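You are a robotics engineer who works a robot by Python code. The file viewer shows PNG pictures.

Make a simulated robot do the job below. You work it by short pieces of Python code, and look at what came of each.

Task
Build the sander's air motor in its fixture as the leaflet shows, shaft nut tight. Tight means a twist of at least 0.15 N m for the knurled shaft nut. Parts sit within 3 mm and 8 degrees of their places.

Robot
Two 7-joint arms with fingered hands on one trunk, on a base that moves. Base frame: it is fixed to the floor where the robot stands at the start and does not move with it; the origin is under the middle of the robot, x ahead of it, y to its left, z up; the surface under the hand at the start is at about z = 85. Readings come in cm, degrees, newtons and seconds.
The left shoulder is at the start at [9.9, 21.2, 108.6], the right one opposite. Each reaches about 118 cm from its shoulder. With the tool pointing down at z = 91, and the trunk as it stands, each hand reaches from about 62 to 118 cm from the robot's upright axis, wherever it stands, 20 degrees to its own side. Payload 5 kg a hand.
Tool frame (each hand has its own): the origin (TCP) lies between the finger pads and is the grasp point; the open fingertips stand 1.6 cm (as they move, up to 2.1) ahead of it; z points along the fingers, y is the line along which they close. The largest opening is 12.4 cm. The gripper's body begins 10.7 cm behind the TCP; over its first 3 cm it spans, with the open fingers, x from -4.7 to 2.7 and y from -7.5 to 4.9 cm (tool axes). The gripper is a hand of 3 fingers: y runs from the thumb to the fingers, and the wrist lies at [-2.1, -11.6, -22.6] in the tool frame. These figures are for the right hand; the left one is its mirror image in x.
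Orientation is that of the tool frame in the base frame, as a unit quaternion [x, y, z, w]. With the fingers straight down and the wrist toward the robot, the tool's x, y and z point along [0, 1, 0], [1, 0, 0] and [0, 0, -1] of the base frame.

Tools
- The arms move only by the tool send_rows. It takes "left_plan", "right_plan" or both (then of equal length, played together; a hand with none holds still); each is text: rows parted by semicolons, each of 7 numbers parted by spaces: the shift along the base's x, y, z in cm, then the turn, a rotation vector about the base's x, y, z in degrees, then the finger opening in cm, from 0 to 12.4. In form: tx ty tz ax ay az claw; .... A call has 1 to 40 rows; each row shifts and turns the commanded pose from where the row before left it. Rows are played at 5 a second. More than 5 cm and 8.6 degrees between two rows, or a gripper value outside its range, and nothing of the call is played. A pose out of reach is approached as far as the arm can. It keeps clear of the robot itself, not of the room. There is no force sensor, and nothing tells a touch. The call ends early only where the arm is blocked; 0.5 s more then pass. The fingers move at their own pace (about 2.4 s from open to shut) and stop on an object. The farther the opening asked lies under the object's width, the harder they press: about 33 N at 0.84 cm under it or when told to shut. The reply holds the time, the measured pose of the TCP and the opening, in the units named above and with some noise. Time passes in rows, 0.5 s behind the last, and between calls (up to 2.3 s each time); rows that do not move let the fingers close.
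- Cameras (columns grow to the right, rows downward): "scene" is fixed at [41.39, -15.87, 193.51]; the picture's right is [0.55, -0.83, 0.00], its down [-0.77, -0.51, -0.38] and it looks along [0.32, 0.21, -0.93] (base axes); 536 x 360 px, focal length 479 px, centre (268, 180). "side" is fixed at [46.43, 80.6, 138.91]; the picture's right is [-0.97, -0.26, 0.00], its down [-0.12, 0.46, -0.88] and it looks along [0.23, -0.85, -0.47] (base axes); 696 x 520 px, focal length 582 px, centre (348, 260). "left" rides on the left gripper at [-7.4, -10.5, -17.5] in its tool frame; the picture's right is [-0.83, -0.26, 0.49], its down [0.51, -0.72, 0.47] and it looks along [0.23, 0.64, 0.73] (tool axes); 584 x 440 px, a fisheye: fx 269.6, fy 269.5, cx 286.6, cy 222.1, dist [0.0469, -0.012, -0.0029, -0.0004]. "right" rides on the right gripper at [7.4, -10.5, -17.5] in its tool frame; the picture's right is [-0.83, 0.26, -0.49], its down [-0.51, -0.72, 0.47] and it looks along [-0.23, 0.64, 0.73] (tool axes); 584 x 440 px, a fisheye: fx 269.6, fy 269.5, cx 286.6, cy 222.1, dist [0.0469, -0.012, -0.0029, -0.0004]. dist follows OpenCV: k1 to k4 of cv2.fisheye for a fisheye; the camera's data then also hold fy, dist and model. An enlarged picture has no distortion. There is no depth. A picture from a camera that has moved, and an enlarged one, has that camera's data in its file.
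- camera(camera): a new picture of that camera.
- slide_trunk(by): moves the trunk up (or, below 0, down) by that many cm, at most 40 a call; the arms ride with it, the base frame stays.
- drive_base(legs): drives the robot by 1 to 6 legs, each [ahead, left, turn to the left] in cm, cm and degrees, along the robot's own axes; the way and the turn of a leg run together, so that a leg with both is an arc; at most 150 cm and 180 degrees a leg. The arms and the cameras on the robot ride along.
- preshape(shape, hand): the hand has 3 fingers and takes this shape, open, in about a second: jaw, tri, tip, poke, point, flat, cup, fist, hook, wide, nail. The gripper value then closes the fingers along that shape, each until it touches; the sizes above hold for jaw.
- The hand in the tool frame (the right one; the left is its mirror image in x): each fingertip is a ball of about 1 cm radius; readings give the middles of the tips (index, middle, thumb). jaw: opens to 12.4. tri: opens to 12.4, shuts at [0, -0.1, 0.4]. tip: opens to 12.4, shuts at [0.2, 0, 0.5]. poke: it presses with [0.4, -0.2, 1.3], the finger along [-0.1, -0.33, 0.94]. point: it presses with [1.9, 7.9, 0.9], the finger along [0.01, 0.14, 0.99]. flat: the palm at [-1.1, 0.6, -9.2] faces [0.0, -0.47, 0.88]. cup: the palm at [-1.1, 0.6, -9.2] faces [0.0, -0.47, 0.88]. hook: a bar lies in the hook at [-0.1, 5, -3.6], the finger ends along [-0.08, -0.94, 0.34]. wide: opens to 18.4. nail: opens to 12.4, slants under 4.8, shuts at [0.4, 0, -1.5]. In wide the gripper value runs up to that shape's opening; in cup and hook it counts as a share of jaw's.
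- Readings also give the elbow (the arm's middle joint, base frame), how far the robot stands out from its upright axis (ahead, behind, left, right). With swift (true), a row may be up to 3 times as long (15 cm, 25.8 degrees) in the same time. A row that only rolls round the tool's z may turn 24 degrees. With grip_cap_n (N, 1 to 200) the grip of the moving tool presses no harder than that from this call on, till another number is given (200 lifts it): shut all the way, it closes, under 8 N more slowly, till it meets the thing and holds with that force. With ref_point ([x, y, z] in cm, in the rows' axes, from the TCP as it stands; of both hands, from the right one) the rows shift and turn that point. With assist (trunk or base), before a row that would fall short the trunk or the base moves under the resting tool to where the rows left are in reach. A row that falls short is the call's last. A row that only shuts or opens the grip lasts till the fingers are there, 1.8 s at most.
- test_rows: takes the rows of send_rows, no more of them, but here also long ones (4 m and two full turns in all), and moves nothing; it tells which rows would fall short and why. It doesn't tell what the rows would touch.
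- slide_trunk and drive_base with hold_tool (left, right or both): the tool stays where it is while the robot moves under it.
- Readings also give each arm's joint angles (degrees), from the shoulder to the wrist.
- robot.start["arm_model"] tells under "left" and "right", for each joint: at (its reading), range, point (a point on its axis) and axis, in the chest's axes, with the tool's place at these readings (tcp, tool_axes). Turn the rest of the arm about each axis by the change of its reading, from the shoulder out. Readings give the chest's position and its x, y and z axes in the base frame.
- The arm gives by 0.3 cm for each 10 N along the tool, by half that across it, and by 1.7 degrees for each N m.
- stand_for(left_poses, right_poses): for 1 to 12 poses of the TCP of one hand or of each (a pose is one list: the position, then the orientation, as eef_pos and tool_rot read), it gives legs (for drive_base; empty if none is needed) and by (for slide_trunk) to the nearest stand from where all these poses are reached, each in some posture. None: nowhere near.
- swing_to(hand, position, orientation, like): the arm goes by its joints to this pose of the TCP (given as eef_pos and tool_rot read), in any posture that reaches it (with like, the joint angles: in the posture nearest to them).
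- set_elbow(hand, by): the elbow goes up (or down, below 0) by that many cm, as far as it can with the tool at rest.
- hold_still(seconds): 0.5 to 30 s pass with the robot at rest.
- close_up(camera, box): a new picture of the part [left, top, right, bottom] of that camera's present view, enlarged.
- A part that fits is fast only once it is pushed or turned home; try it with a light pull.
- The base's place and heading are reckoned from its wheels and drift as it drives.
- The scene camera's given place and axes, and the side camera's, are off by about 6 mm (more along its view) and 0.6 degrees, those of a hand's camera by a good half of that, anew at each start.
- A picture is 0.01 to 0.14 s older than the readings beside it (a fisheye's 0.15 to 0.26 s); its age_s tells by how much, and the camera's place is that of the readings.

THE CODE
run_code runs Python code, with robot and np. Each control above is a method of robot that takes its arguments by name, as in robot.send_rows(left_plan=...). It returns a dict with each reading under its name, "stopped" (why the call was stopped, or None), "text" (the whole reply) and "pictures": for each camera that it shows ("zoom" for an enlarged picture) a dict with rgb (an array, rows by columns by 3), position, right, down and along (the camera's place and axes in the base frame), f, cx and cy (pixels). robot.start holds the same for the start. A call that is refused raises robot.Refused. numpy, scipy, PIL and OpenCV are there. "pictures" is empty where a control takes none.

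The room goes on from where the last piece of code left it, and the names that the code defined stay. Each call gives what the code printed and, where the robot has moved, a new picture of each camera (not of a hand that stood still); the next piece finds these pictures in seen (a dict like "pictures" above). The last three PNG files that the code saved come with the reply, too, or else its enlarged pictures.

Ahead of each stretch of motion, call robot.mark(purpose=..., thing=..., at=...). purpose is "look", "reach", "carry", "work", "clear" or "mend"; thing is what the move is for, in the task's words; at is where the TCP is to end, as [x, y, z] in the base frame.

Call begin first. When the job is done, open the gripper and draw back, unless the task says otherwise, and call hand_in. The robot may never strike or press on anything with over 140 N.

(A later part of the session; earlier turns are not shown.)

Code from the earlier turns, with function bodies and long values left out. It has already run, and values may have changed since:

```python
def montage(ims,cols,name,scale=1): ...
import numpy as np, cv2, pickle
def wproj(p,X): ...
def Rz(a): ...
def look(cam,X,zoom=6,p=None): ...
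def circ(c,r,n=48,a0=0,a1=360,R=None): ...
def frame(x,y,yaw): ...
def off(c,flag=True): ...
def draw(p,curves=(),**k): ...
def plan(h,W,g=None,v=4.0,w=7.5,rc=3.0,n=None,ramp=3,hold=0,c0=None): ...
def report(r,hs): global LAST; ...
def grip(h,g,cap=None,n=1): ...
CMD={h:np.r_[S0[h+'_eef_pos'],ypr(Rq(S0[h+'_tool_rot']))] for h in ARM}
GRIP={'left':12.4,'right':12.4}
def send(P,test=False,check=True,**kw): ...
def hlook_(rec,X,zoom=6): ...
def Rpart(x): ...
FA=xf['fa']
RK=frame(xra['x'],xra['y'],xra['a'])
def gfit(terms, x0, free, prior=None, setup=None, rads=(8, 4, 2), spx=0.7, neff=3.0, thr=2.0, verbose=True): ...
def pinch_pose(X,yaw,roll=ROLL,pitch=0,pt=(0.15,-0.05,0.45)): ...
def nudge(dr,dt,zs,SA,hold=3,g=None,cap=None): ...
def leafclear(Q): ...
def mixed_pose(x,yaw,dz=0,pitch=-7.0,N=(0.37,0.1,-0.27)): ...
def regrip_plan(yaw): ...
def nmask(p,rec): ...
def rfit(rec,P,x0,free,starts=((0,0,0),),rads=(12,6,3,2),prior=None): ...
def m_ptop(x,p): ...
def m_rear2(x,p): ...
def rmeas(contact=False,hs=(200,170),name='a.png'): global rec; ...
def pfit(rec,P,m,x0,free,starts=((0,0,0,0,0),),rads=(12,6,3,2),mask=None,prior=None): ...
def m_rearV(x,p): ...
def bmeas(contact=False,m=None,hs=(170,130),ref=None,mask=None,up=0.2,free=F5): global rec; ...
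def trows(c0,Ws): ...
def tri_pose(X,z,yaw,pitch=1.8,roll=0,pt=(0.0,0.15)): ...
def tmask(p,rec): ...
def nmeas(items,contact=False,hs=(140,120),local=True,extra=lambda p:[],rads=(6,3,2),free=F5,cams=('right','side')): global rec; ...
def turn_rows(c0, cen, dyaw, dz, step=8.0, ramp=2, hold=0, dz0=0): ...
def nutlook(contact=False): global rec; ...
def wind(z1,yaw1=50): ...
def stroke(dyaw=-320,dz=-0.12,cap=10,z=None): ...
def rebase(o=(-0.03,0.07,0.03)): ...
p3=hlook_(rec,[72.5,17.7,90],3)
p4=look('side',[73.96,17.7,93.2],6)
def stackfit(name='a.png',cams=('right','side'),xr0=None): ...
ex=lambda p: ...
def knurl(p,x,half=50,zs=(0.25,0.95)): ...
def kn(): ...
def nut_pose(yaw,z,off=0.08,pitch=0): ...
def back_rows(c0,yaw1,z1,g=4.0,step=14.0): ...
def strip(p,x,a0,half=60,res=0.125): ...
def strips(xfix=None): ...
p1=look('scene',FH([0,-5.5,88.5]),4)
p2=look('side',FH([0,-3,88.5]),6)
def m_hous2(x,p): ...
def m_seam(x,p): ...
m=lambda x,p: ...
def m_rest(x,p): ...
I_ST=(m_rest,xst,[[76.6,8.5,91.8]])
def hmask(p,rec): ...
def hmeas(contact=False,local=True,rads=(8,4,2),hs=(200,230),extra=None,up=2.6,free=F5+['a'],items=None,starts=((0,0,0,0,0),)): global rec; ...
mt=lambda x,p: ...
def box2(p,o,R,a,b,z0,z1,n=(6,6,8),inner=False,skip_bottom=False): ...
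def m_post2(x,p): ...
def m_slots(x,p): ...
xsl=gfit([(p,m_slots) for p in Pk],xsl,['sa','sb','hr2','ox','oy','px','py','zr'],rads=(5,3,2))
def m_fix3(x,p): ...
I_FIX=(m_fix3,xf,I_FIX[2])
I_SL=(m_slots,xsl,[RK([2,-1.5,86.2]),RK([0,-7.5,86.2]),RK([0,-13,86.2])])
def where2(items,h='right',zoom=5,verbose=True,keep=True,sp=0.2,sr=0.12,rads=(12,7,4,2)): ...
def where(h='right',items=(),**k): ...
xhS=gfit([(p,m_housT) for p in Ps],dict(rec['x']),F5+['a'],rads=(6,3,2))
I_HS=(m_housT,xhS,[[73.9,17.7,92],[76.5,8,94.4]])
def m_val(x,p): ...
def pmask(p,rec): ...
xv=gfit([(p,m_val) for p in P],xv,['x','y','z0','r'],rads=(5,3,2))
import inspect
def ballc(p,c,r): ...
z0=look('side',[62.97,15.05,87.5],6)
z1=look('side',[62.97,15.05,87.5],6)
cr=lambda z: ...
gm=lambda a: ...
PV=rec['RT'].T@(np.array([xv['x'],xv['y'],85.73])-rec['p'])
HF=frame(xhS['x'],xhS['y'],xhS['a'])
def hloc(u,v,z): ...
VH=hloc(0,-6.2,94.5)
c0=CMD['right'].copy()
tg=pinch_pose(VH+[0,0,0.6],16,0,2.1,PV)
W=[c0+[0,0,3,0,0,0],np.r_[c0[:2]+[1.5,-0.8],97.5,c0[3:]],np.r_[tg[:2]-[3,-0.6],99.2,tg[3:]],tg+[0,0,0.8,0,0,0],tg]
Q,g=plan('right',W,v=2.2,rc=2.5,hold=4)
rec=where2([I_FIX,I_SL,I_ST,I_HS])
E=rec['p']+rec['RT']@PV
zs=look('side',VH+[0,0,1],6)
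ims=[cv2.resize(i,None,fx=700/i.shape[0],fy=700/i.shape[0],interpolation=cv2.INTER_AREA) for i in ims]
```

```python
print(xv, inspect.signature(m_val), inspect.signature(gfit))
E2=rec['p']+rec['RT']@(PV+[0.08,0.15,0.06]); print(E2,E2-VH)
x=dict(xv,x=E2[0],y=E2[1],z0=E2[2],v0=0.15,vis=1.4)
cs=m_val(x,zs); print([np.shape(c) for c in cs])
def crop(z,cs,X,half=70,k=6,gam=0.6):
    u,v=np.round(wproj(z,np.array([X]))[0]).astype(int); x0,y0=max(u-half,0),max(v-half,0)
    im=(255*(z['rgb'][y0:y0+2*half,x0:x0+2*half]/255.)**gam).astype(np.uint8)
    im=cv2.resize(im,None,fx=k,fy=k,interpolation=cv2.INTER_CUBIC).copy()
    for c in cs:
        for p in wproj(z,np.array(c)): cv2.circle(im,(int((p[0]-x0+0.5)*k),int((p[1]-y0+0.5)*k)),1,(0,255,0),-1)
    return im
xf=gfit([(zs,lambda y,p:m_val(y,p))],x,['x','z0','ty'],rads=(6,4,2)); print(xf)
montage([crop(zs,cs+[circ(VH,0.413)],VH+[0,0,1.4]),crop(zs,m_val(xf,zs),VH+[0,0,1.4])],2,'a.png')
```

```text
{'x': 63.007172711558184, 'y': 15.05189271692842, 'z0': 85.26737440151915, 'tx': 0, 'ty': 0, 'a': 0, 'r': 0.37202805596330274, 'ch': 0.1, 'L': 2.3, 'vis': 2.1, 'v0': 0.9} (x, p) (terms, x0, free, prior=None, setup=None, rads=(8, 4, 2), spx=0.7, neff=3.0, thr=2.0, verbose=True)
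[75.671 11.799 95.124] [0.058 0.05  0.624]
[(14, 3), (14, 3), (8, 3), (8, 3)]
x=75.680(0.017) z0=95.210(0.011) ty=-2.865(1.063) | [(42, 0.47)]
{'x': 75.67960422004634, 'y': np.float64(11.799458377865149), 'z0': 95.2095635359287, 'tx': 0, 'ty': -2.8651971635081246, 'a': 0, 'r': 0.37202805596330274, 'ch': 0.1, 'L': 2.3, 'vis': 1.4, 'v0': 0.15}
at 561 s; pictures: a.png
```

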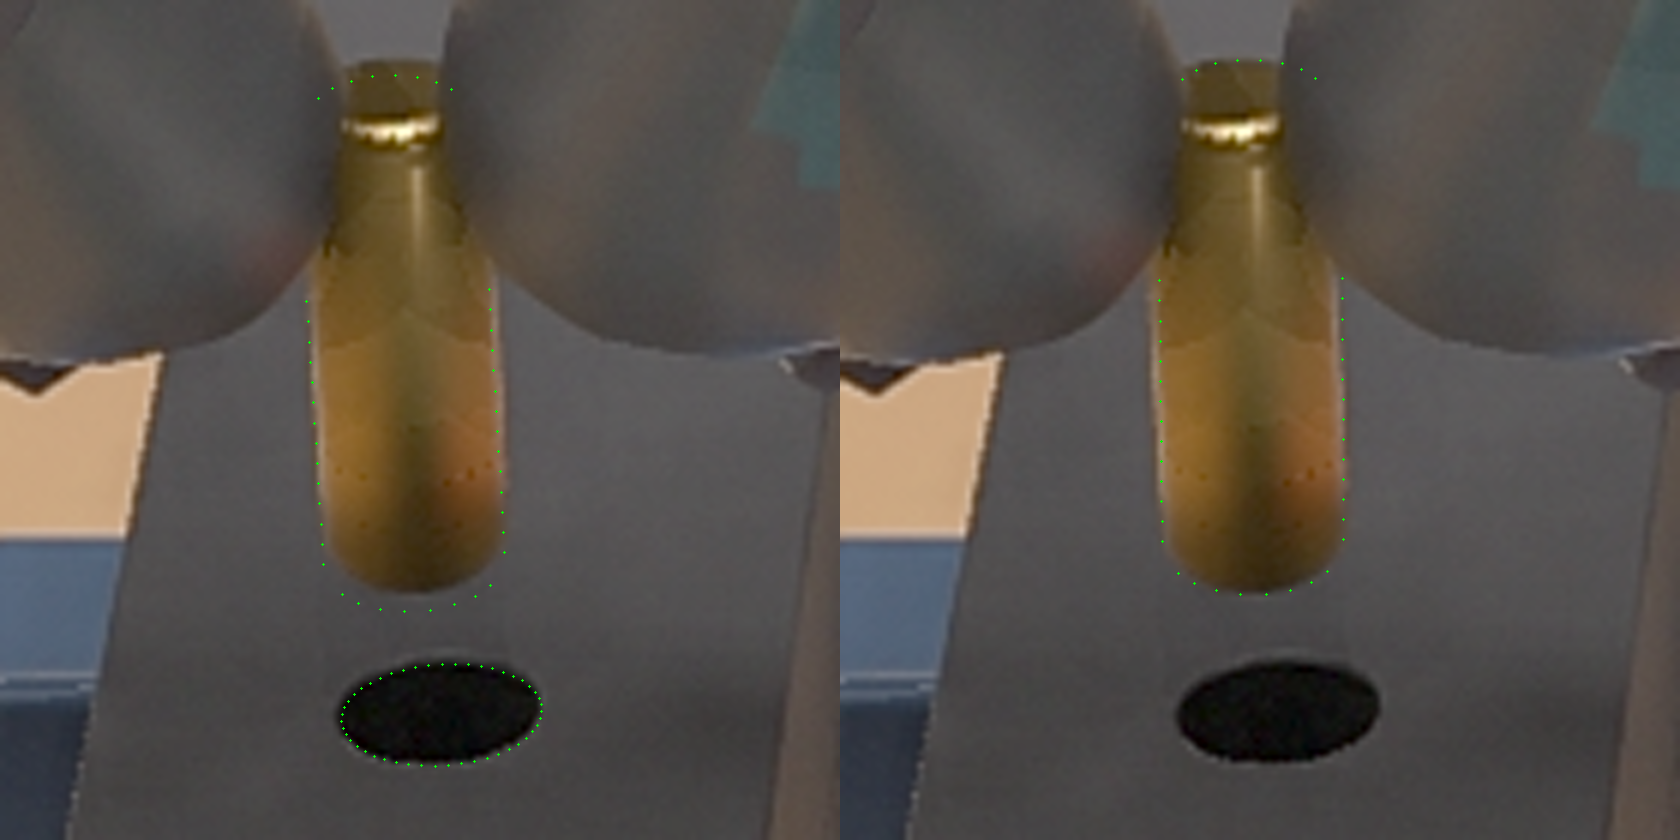

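```python
r=nudge(-0.05,-0.015,[-0.3,-0.55,-0.75,-0.9,-1.0],0,hold=3)
rec=where2([I_FIX,I_SL,I_ST,I_HS])
E2=rec['p']+rec['RT']@(PV+[0.04,0.15,0.0]); print(E2,E2-VH)
x=dict(xv,x=E2[0],y=E2[1],z0=E2[2],v0=0.15,vis=1.4)
zs=look('side',VH+[0,0,1],6)
montage([crop(zs,[],VH+[0,0,0.8]),crop(zs,m_val(x,zs)+[circ(VH,0.413)],VH+[0,0,0.8])],2,'a.png')
```

```text
right t 562.9 pose [75.55 11.69 96.76 16.1   1.81  0.07] err [-0.13  0.02 -0.02  0.1  -0.29  0.07] w 0.29 stop None
   q [147.2, 23.2, -86.8, 104.4, -108.1, 79.8, -112.1] tips [[0.25, 1.17, 0.49], [-1.3, -0.41, -6.93], [0.06, -1.19, 0.45]] chest [10.4, -0.0, 101.66]
   ["right joints allow a turn about the tool's z of: [310.0, -40.0]"]
dx=0.072(0.009) dy=0.023(0.006) dz=0.048(0.009) rx=-0.132(0.030) ry=0.174(0.042) rz=-0.040(0.013) | [(52, 0.23), (79, 0.21), (31, 0.23), (60, 0.97), (180, 0.61)]
scores [3535, 3535, 3531, 3535]
true [75.656 11.56  96.899 16.073  1.735  0.09 ] true-cmd [-0.028 -0.113  0.115  0.073 -0.365  0.09 ] true-read [ 0.106 -0.13   0.139]
[75.65  11.75  94.171] [ 0.037  0.001 -0.329]
at 563 s; pictures: scene, right, side, a.png
```

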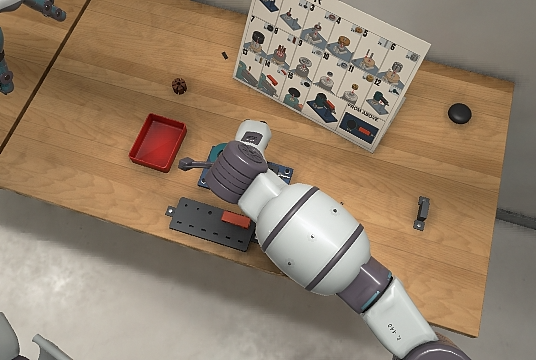

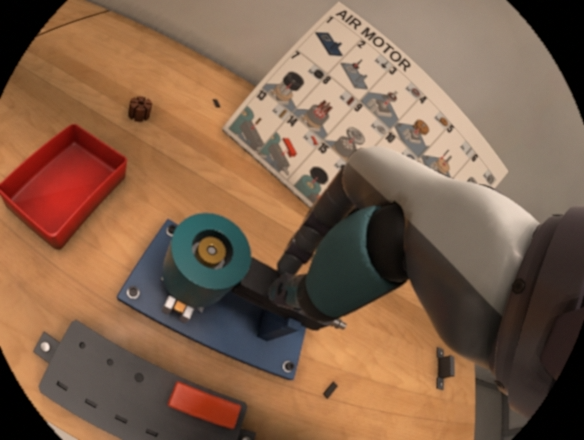

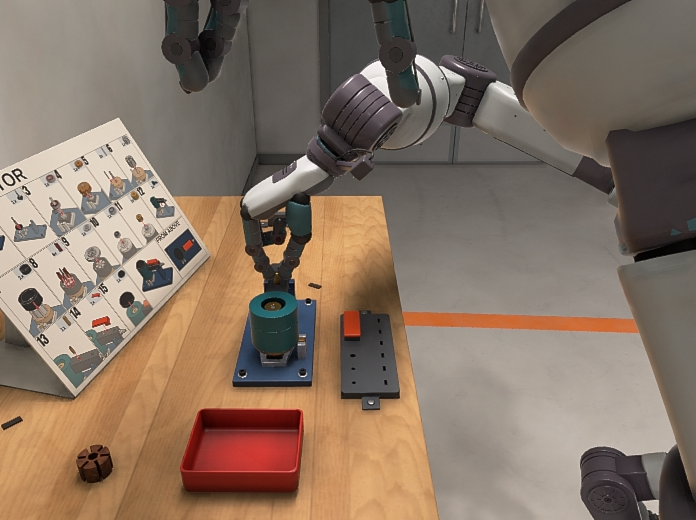

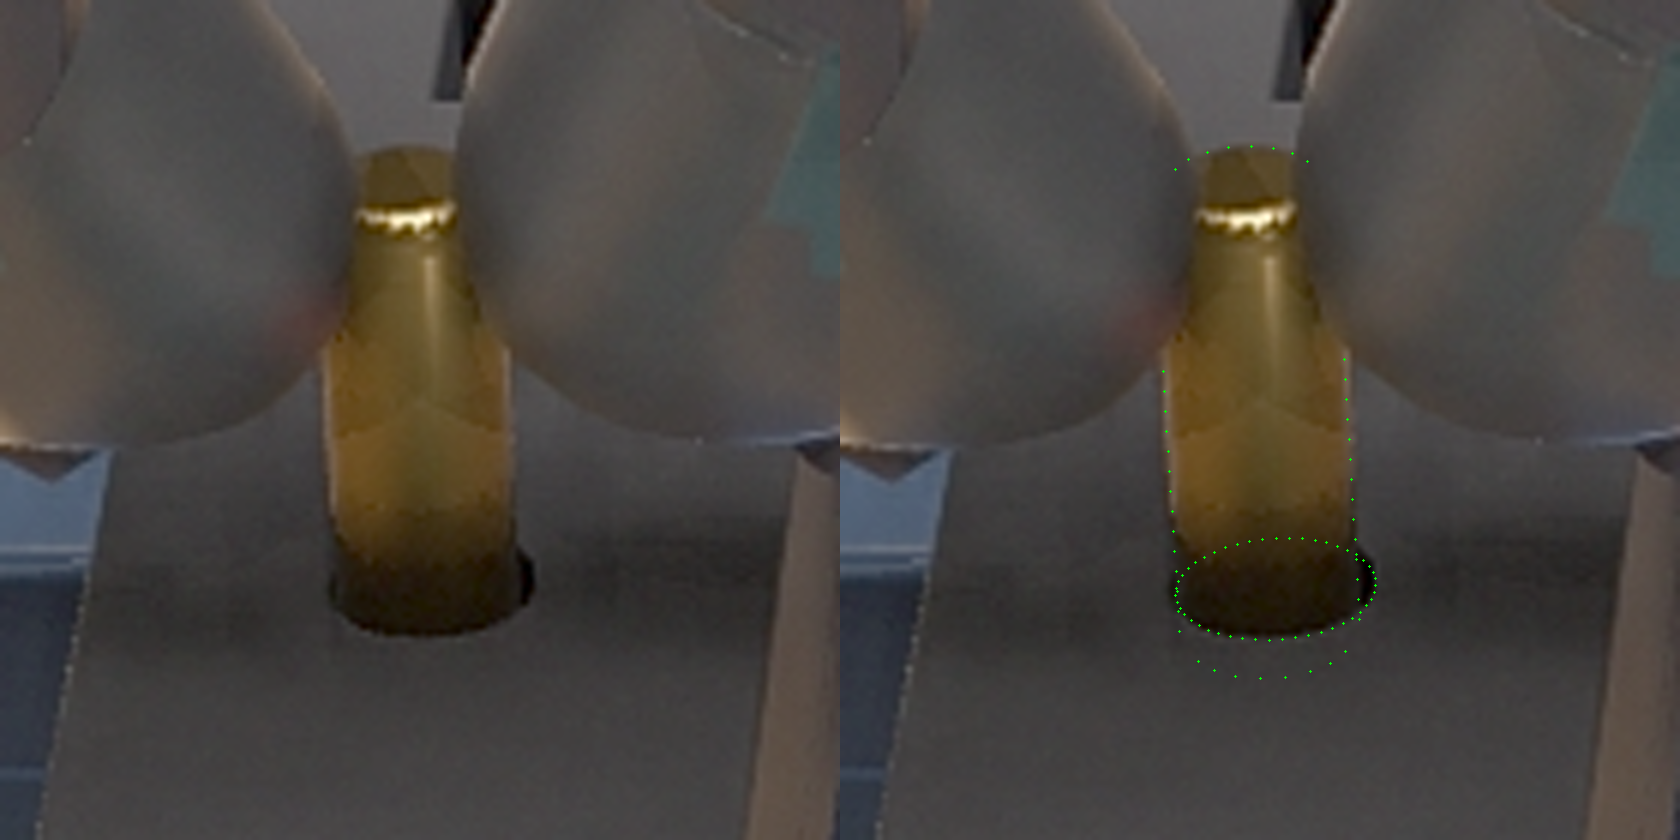

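```python
r=nudge(-0.03,0.0,[-0.25,-0.45,-0.5],0,hold=1)
robot.mark(purpose='clear',thing='valve pin',at=[75.7,11.6,99.0])
grip('right',1.8,5,2)
zs=look('side',VH+[0,0,1],6)
montage([crop(zs,[],VH+[0,0,0.8]),crop(zs,[circ(VH+[0,0,h],0.372) for h in (0,0.5,1.0)],VH+[0,0,0.8])],2,'a.png')
```

```text
right t 563.8 pose [75.71 11.85 96.52 16.1   1.81  0.07] err [ 0.06  0.18  0.24  0.1  -0.29  0.07] w 0.33 stop None
   q [146.8, 23.3, -87.0, 104.6, -108.5, 79.6, -111.8] tips [[0.25, 1.17, 0.49], [-1.3, -0.41, -6.93], [0.07, -1.14, 0.43]] chest [10.4, -0.0, 101.66]
   ["right joints allow a turn about the tool's z of: [310.0, -40.0]"]
right t 565.4 pose [75.71 11.84 96.56 16.1   1.81  0.07] err [ 0.06  0.17  0.28  0.1  -0.29  0.07] w 1.63 stop None
   q [146.9, 23.3, -87.0, 104.6, -108.5, 79.6, -111.9] tips [[0.21, 1.86, 0.57], [-1.3, -0.54, -5.8], [0.01, -1.99, 0.4]] chest [10.41, -0.0, 101.66]
   ["right joints allow a turn about the tool's z of: [310.0, -40.0]"]
at 565 s; pictures: scene, right, side, a.png
```

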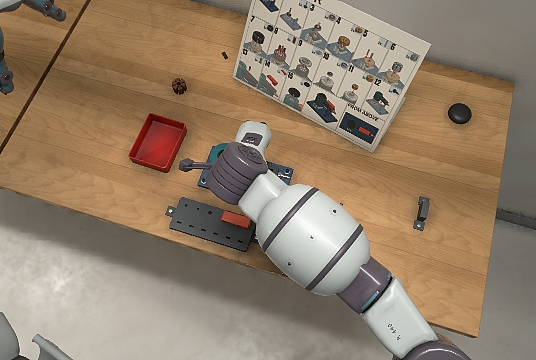

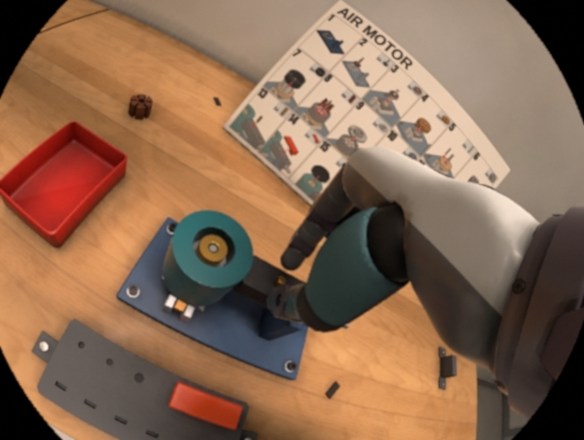

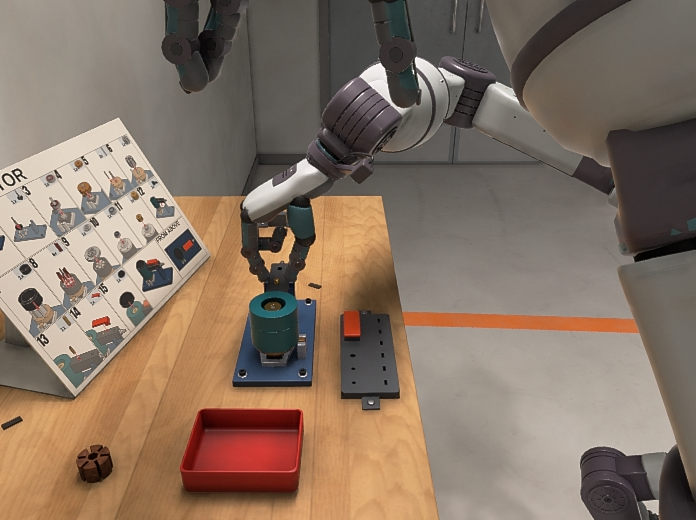

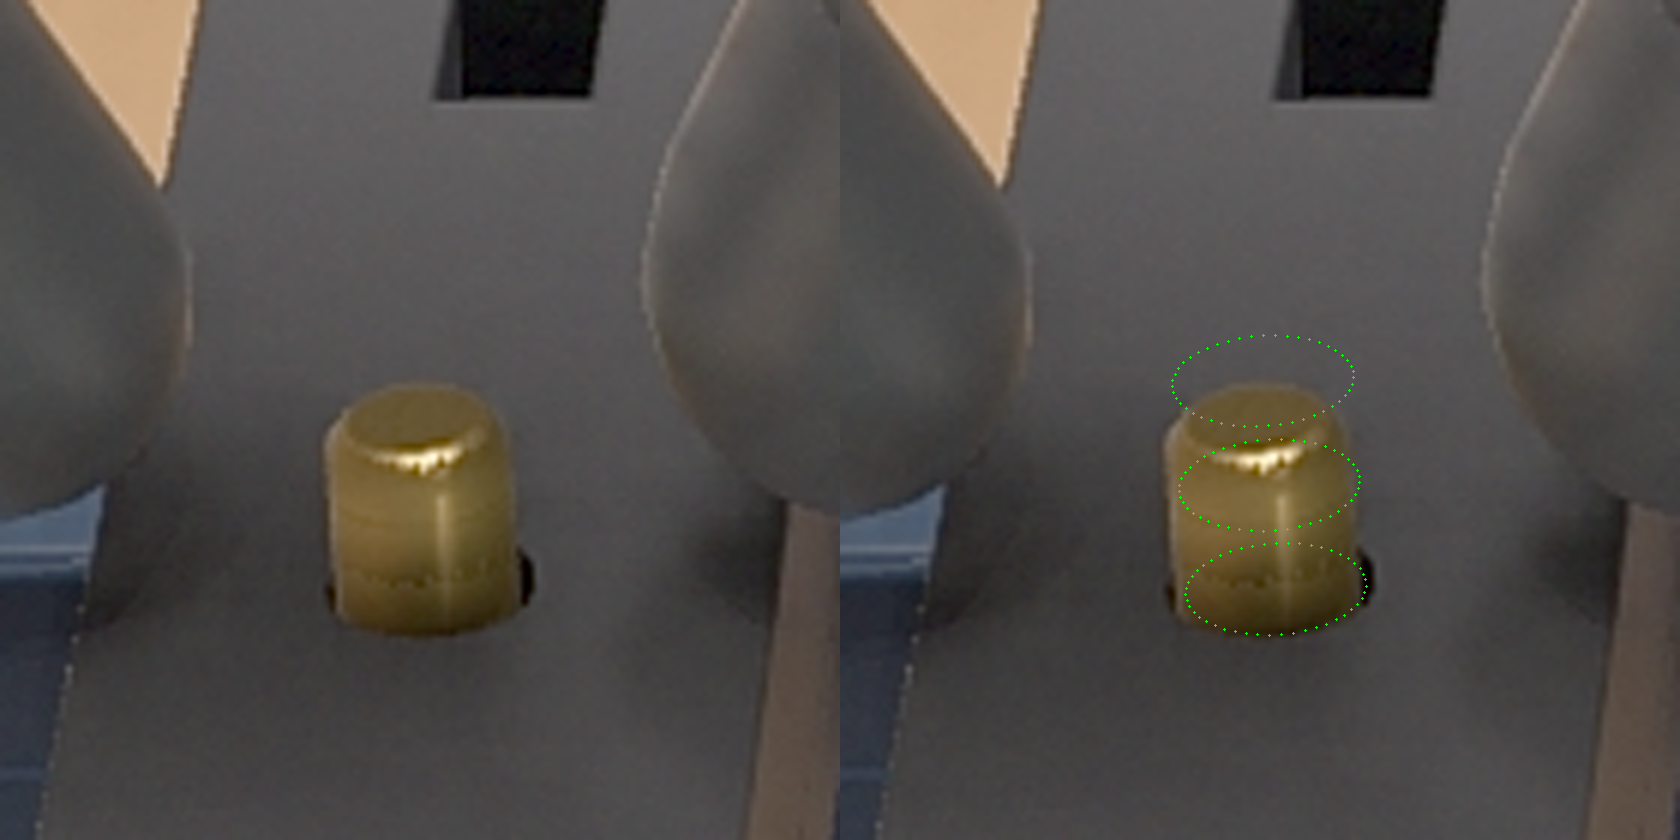

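```python
rec=where2([I_FIX,I_SL,I_ST,I_HS])
LC=np.array(RK([4.39,-12.5])) if callable(RK) else None; print(LC,xsl)
LC=np.r_[LC[:2],87.0]
ims=[hlook_(rec,LC,6)['rgb'],look('scene',LC,6)['rgb'],look('side',LC,6)['rgb']]
montage([gm(i) for i in ims],2,'a.png',1.35)
p1=robot.close_up(camera='side',box=[55,300,171,387])['pictures']['zoom']['rgb']
p2=robot.close_up(camera='scene',box=[235,52,324,112])['pictures']['zoom']['rgb']
p3=robot.close_up(camera='scene',box=[300,85,389,145])['pictures']['zoom']['rgb']
p4=robot.close_up(camera='right',box=[225,100,345,200])['pictures']['zoom']['rgb']
montage([p1,p2,p3,p4],2,'b.png',1.4)
```

```text
dx=0.022(0.008) dy=-0.046(0.005) dz=-0.052(0.008) rx=-0.039(0.028) ry=0.224(0.040) rz=0.034(0.013) | [(51, 0.16), (79, 0.2), (31, 0.17), (55, 0.89), (179, 0.53)]
scores [3528, 3525, 3530, 3529]
true [75.68  11.569 96.442 16.07   1.692  0.108] true-cmd [ 0.026 -0.104  0.158  0.07  -0.408  0.108] true-read [-0.03  -0.271 -0.118]
Traceback (most recent call last):
  File "code287", line 2, in <module>
    LC=np.array(RK([4.39,-12.5])) if callable(RK) else None; print(LC,xsl)
                ~~^^^^^^^^^^^^^^
ValueError: matmul: Input operand 1 has a mismatch in its core dimension 0, with gufunc signature (n?,k),(k,m?)->(n?,m?) (size 3 is different from 2)
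at 565 s; pictures: 2292_zoom.png, 2293_zoom.png, 2294_zoom.png
```

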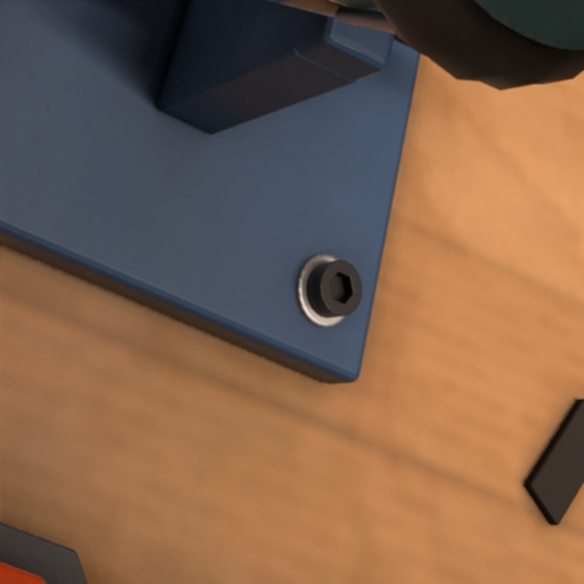

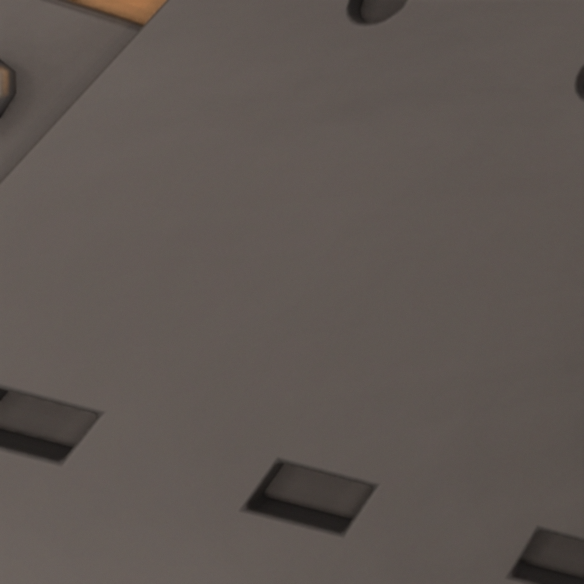

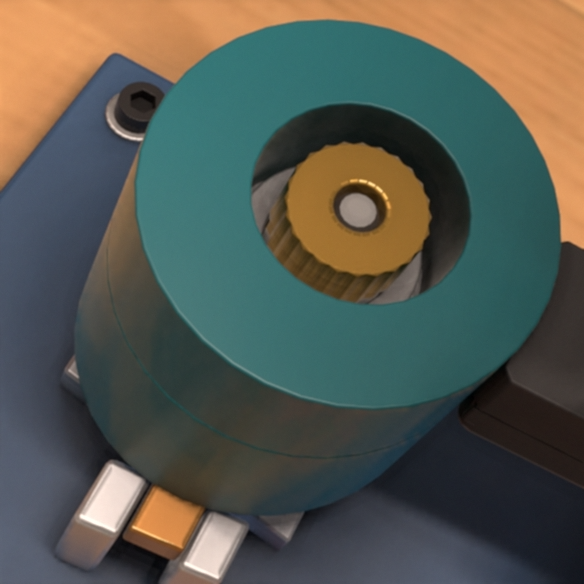

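```python
LC=np.array(RK(np.array([4.39,-12.5,87.0]))); print(LC,xsl)
ims=[hlook_(rec,LC,6)['rgb'],look('scene',LC,6)['rgb'],look('side',LC,6)['rgb']]
montage([gm(i) for i in ims],2,'a.png',1.35)
p1=robot.close_up(camera='side',box=[55,300,171,387])['pictures']['zoom']['rgb']
p2=robot.close_up(camera='scene',box=[235,52,324,112])['pictures']['zoom']['rgb']
p3=robot.close_up(camera='scene',box=[300,85,389,145])['pictures']['zoom']['rgb']
p4=robot.close_up(camera='right',box=[225,100,345,200])['pictures']['zoom']['rgb']
montage([p1,p2,p3,p4],2,'b.png',1.4)
```

```text
[64.792  8.815 87.   ] {'x': np.float64(57.1115549641705), 'y': np.float64(19.60951449311811), 'a': np.float64(16.081503186429142), 'zr': 86.13674702611931, 'px': 4.4029271228675375, 'py': 0.006281871959234757, 'pr': np.float64(0.24913342681222378), 'phr': np.float64(0.3484062518352859), 'zp': np.float64(88.8511965444801), 'vr': np.float64(0.37362526351352127), 'zv': np.float64(87.61565553639332), 'vt': np.float64(0.14523904810223004), 'vw': np.float64(0.4819374632417157), 'zt': np.float64(87.67711781814937), 'lx': np.float64(4.393237338837434), 'ly': np.float64(-12.499649355206898), 'la': np.float64(1.2225030729568147), 'lb': np.float64(3.2704212616115984), 'zl': np.float64(87.47562739371762), 'sa': 0.21045963326837536, 'sb': 0.54945027129202, 'hr2': 0.2920651528757469, 'ox': -0.0006221024717590353, 'oy': 0.0014057931277578195}
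at 565 s; pictures: a.png, b.png
```

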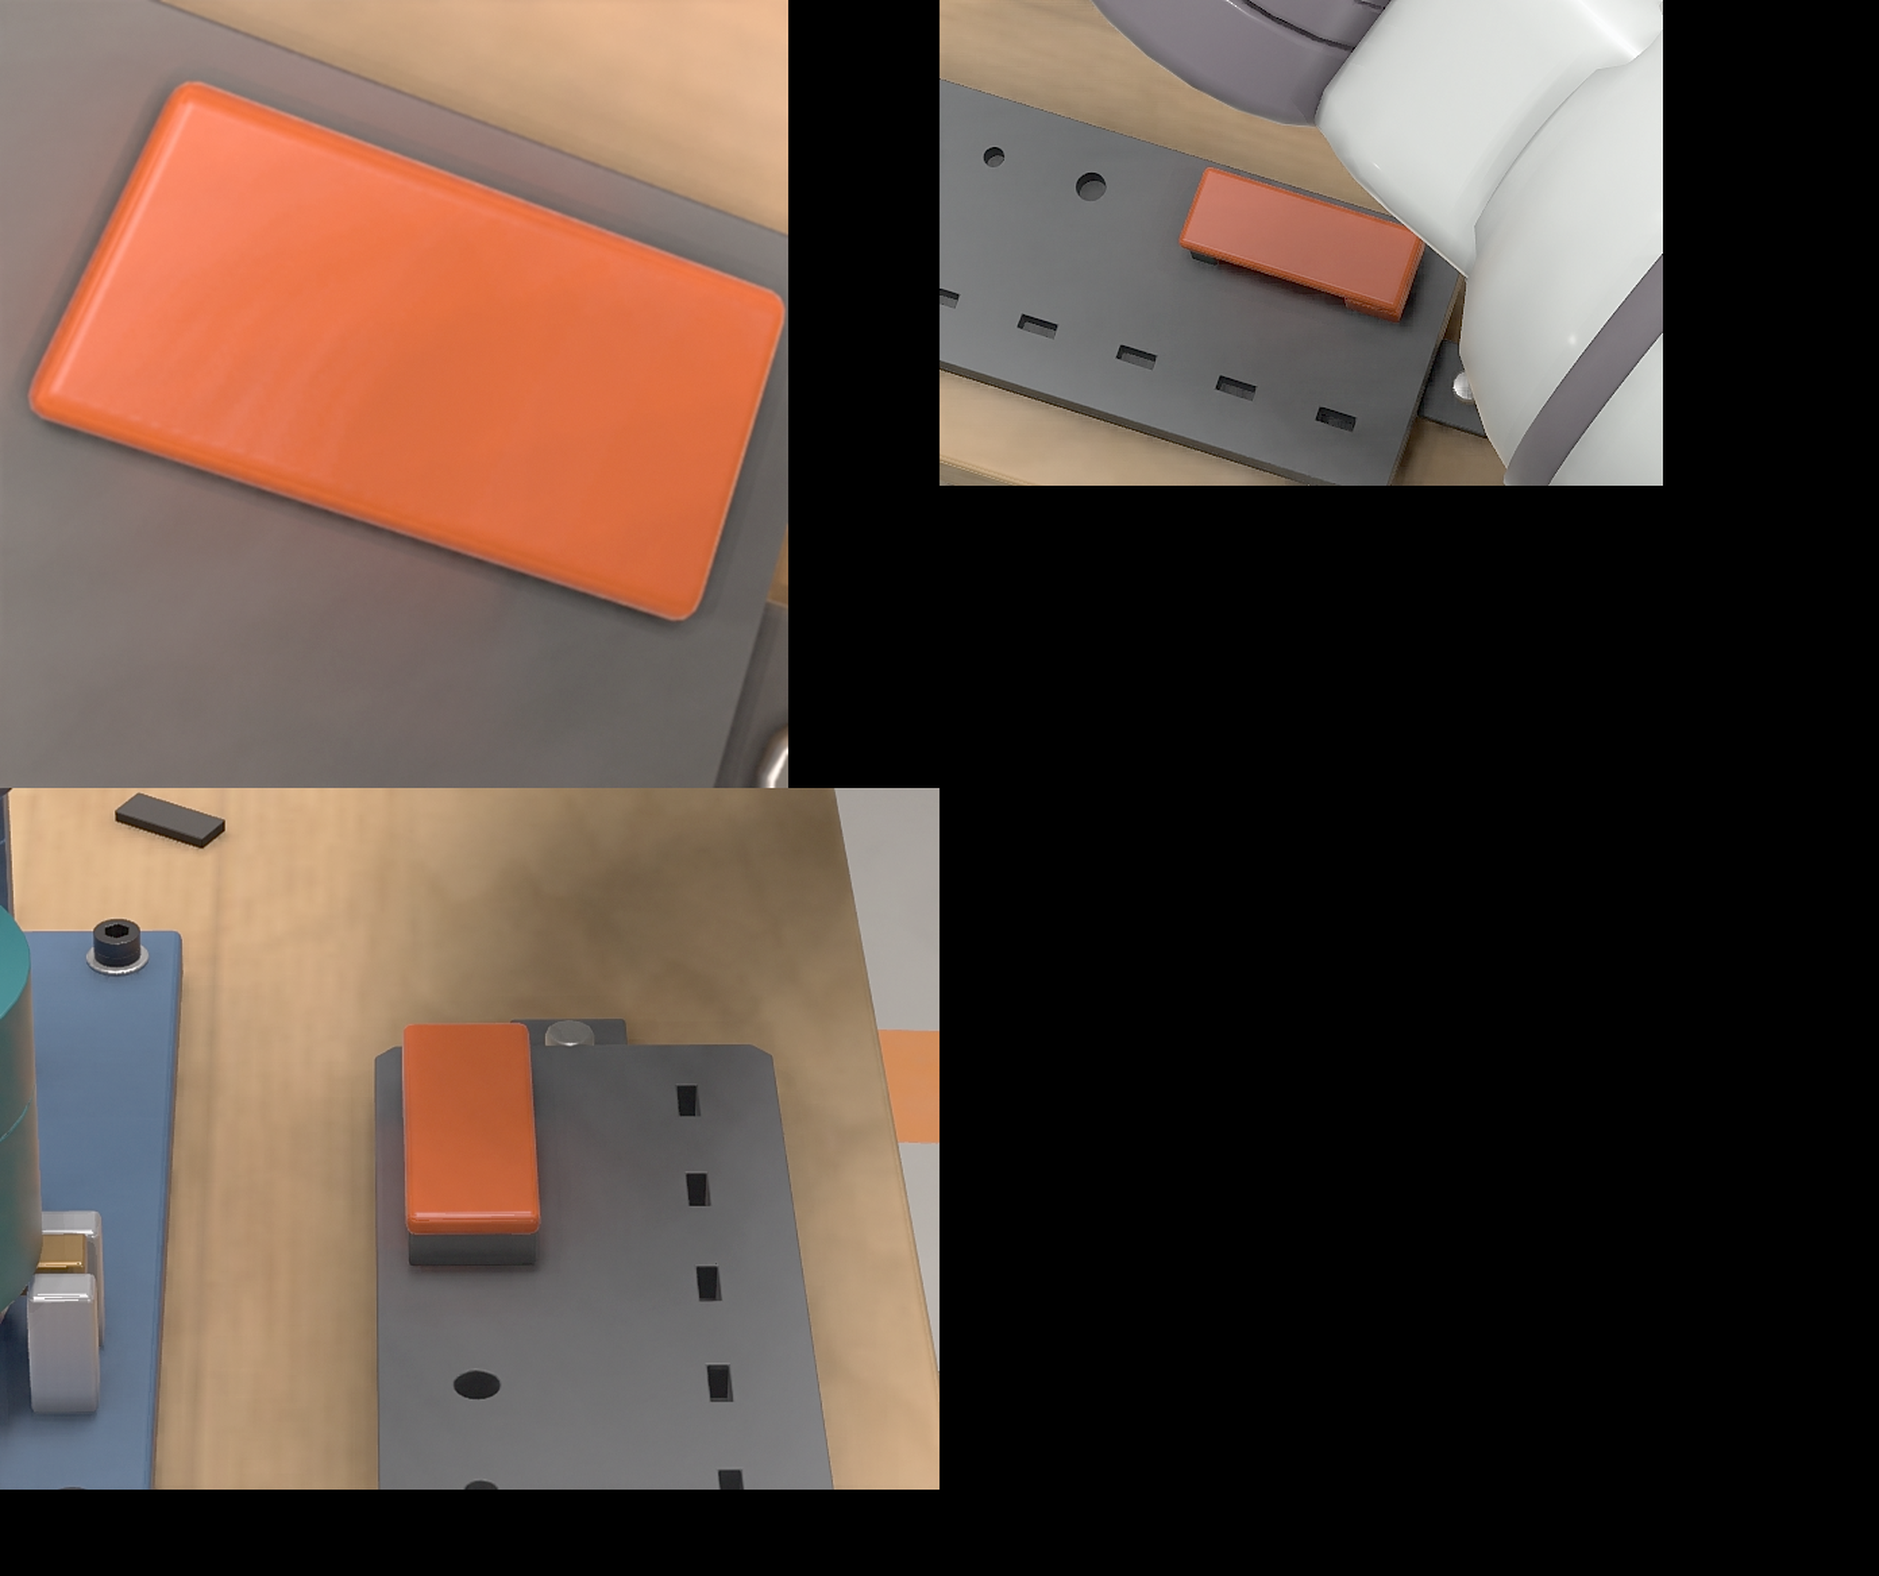

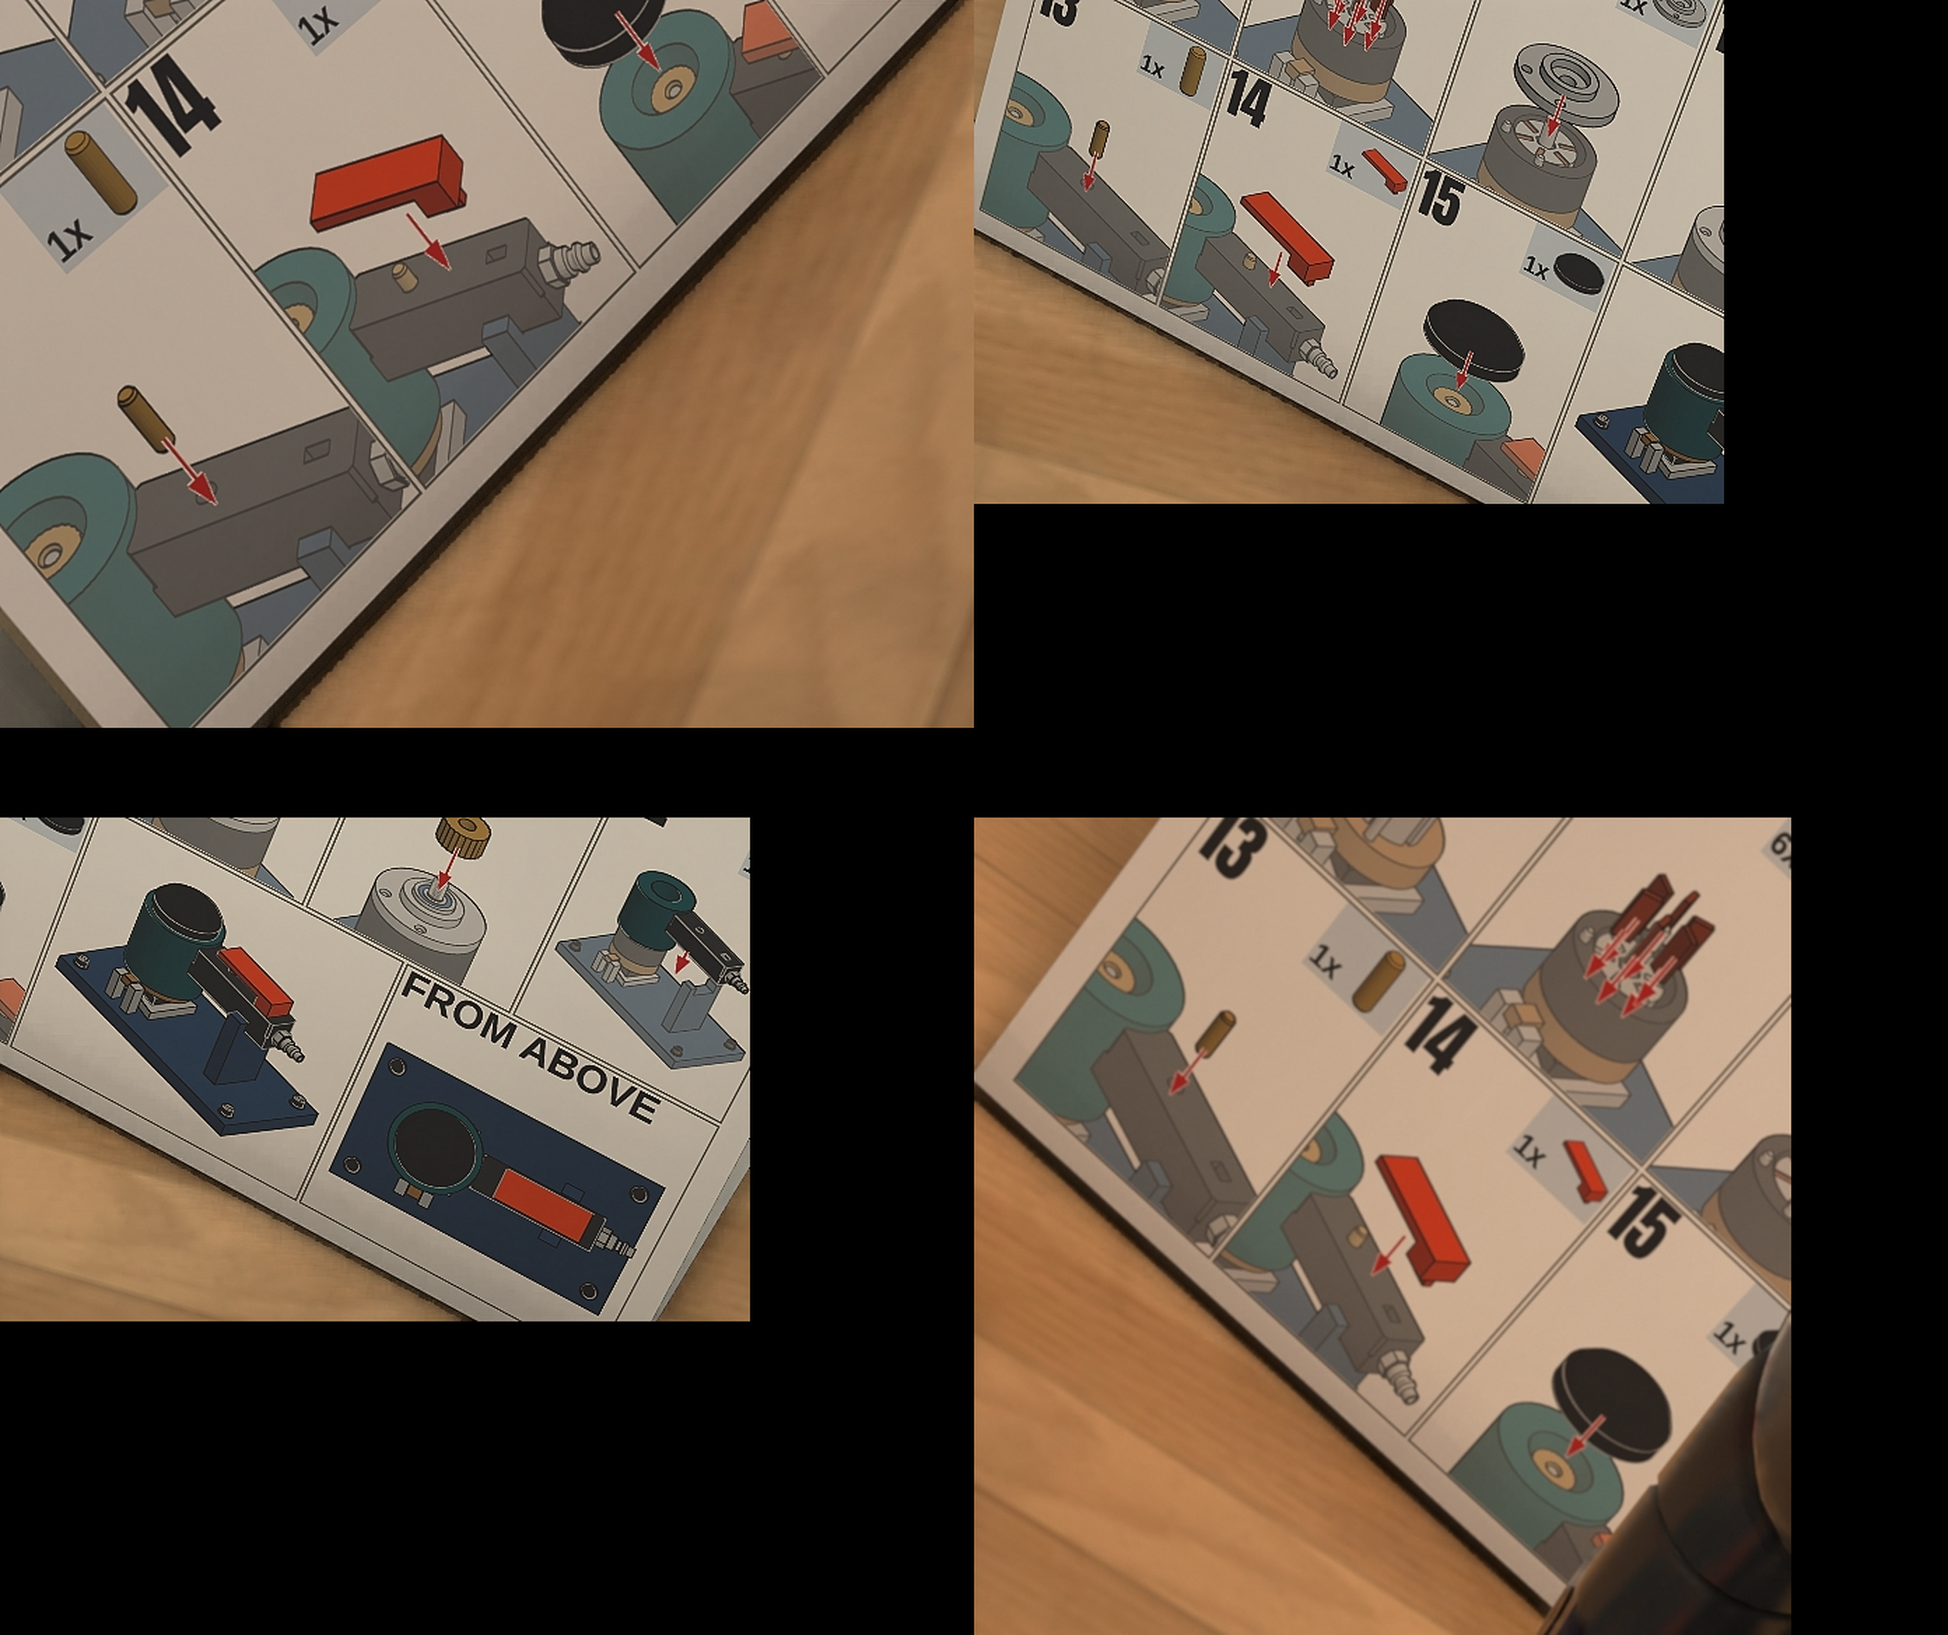

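```python
def m_lever(x,p,n=(8,16)):
    R=Rpart(x); o=np.array([x['x'],x['y'],x['z0']]); r=x['rr']
    lo=np.array([-x['la']+r,-x['lb']+r,-x['th']+r]); hi=np.array([x['la']-r,x['lb']-r,-r]); c=(p['t']-o)@R; out=[]
    vis=lambda ax,s:(c[ax]>hi[ax]) if s else (c[ax]<lo[ax])
    for ax in range(2):
        u=1-ax
        for su in (0,1):
            for sw in (0,1):
                A=np.zeros(3); A[u]=hi[u] if su else lo[u]; A[2]=hi[2] if sw else lo[2]; B=A.copy(); A[ax]=lo[ax]+0.15; B[ax]=hi[ax]-0.15
                if ax==1 and sw==0: A[1]=-1.0
                S=A+np.linspace(0,1,n[ax])[:,None]*(B-A); e=np.zeros(3); e[ax]=1
                nn=np.cross(e,S-c); nn/=np.linalg.norm(nn,axis=1)[:,None]; w=np.zeros(3); w[u]=1 if su else -1; w[2]=1 if sw else -1
                nn*=np.sign(nn@w)[:,None]
                k=int(vis(u,su))+int(vis(2,sw))
                out.append(off(o+(S+r*nn)@R.T,k!=1 or (ax==0 and su==0 and sw==0)))
    return out
xl=dict(x=LC[0],y=LC[1],z0=87.48,a=FA,tx=0,ty=0,la=1.25,lb=3.3,th=0.5,rr=0.13)
PL=[hlook_(rec,LC,5),look('scene',LC,6),look('side',LC,6)]
xl=gfit([(p,m_lever) for p in PL],xl,['x','y','z0','a','la','lb','th'],rads=(6,3,2)); print(xl)
montage([crop(p,m_lever(xl,p),LC,half=h,k=k,gam=0.7) for p,h,k in zip(PL,(290,110,110),(1,3,3))],3,'a.png')
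```

```text
x=64.812(0.003) y=8.799(0.006) z0=87.492(0.018) a=16.063(0.091) la=1.256(0.003) lb=3.309(0.007) th=0.403(0.024) | [(48, 0.09), (40, 0.31), (48, 0.12)]
{'x': 64.81216781198354, 'y': 8.799485635457263, 'z0': 87.4920549851466, 'a': 16.06277894276155, 'tx': 0, 'ty': 0, 'la': 1.2559840772818438, 'lb': 3.308831568083812, 'th': 0.4034101115364645, 'rr': 0.13}
at 565 s; pictures: a.png
```

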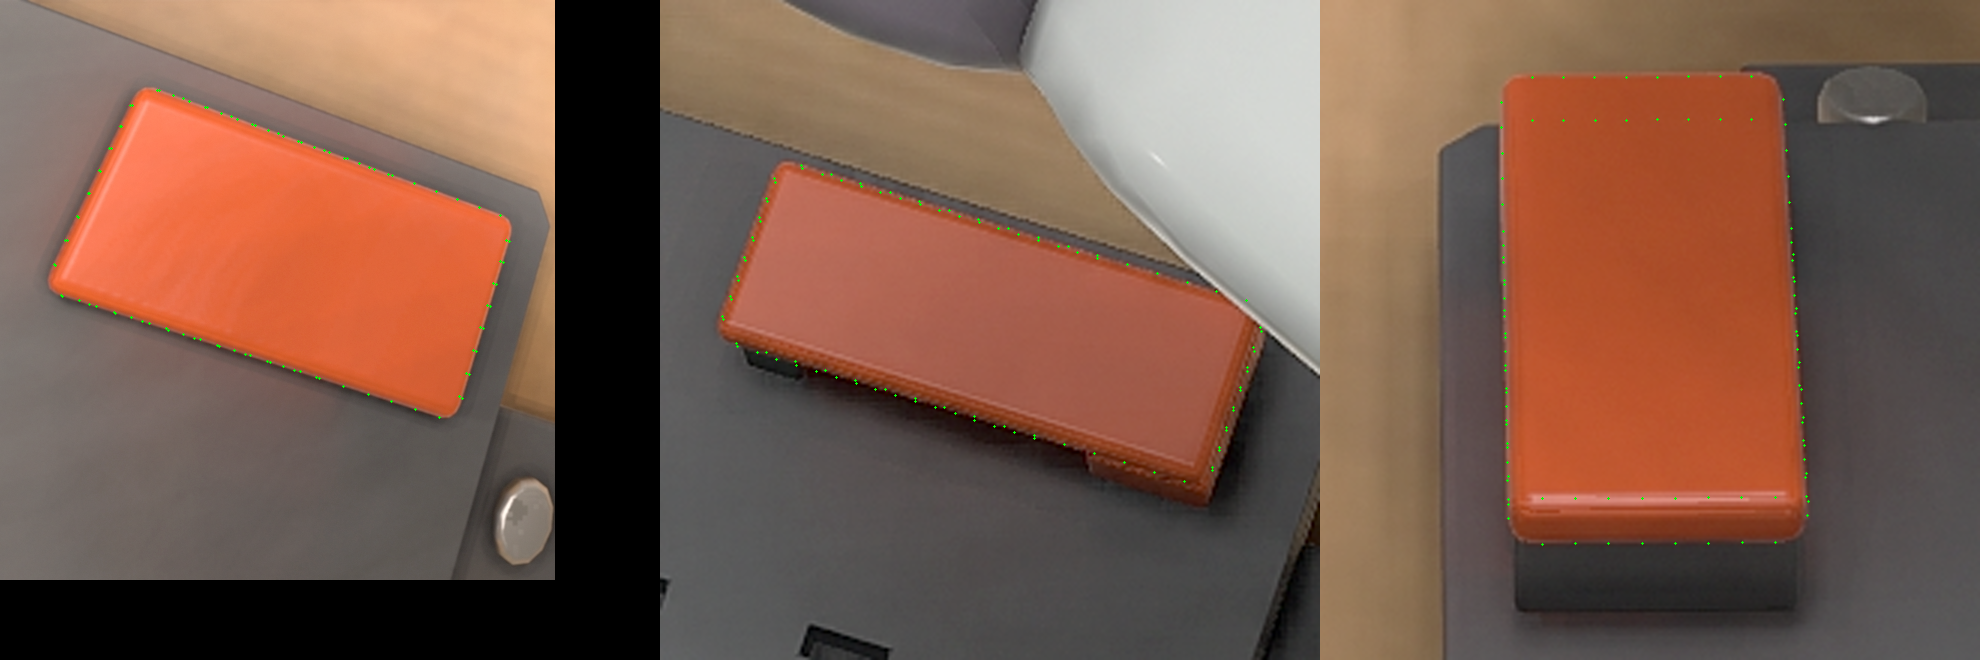

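```python
xl0=dict(xl)
FL=frame(xl['x'],xl['y'],xl['a']); GL=np.array(FL(np.array([0,-1.3,87.4]))); print(GL)
rebase((0.0,-0.10,0.10))
c0=CMD['right'].copy()
tgL=tri_pose(GL,87.95,16.0,0.0,0,pt=(0.0,-0.03)); print(tgL)
robot.mark(purpose='reach',thing='lever',at=[float(v) for v in tgL[:3]])
mid=np.r_[tgL[:2]+[1.5,0.4],98.2,16,0.3,0]
Q,g=plan('right',[c0+[0,0,2.2,0,0,0],mid],g=5,v=3.0,rc=1.5); print(Q[:,:3].round(2),g)
g[:2]=[1.8,2.2]
r=send({'right':(Q,g)})
r=robot.preshape(shape='tri',hand='right'); GRIP['right']=12.4
try: report(r,['right'])
except Exception as e: print(e)
print(LAST['t'],r['t'])
```

```text
[65.172  7.55  87.4  ]
[65.201  7.559 87.95  16.     0.     0.   ]
[[75.68 11.67 96.82]
 [75.38 11.55 98.16]
 [73.27 10.67 98.45]
 [70.64  9.59 98.35]
 [68.45  8.68 98.27]
 [67.14  8.14 98.22]
 [66.7   7.96 98.2 ]] [5 5 5 5 5 5 5]
right t 567.3 pose [66.75  7.91 98.24 16.26  0.34  0.11] err [ 0.05 -0.05  0.04  0.26  0.04  0.11] w 4.46 stop None
   q [149.8, 29.0, -84.5, 117.3, -103.7, 84.5, -105.8] tips [[0.14, 3.41, 0.54], [-1.24, -0.48, -5.71], [0.0, -3.62, 0.47]] chest [10.36, -0.01, 101.74]
   ["right joints allow a turn about the tool's z of: [300.0, -50.0]"]
right t 568.2 pose [66.76  7.91 98.23 16.26  0.16 -0.02] err [ 0.06 -0.05  0.03  0.26 -0.14 -0.02] w 11.55 stop None
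   q [149.8, 28.9, -84.5, 117.2, -103.6, 84.5, -105.8] tips [[1.14, 6.98, 0.47], [-1.17, 6.57, 0.55], [0.05, -7.12, 0.32]] chest [10.35, -0.02, 101.75]
568.2 568.2
at 568 s; pictures: scene, right, side
```

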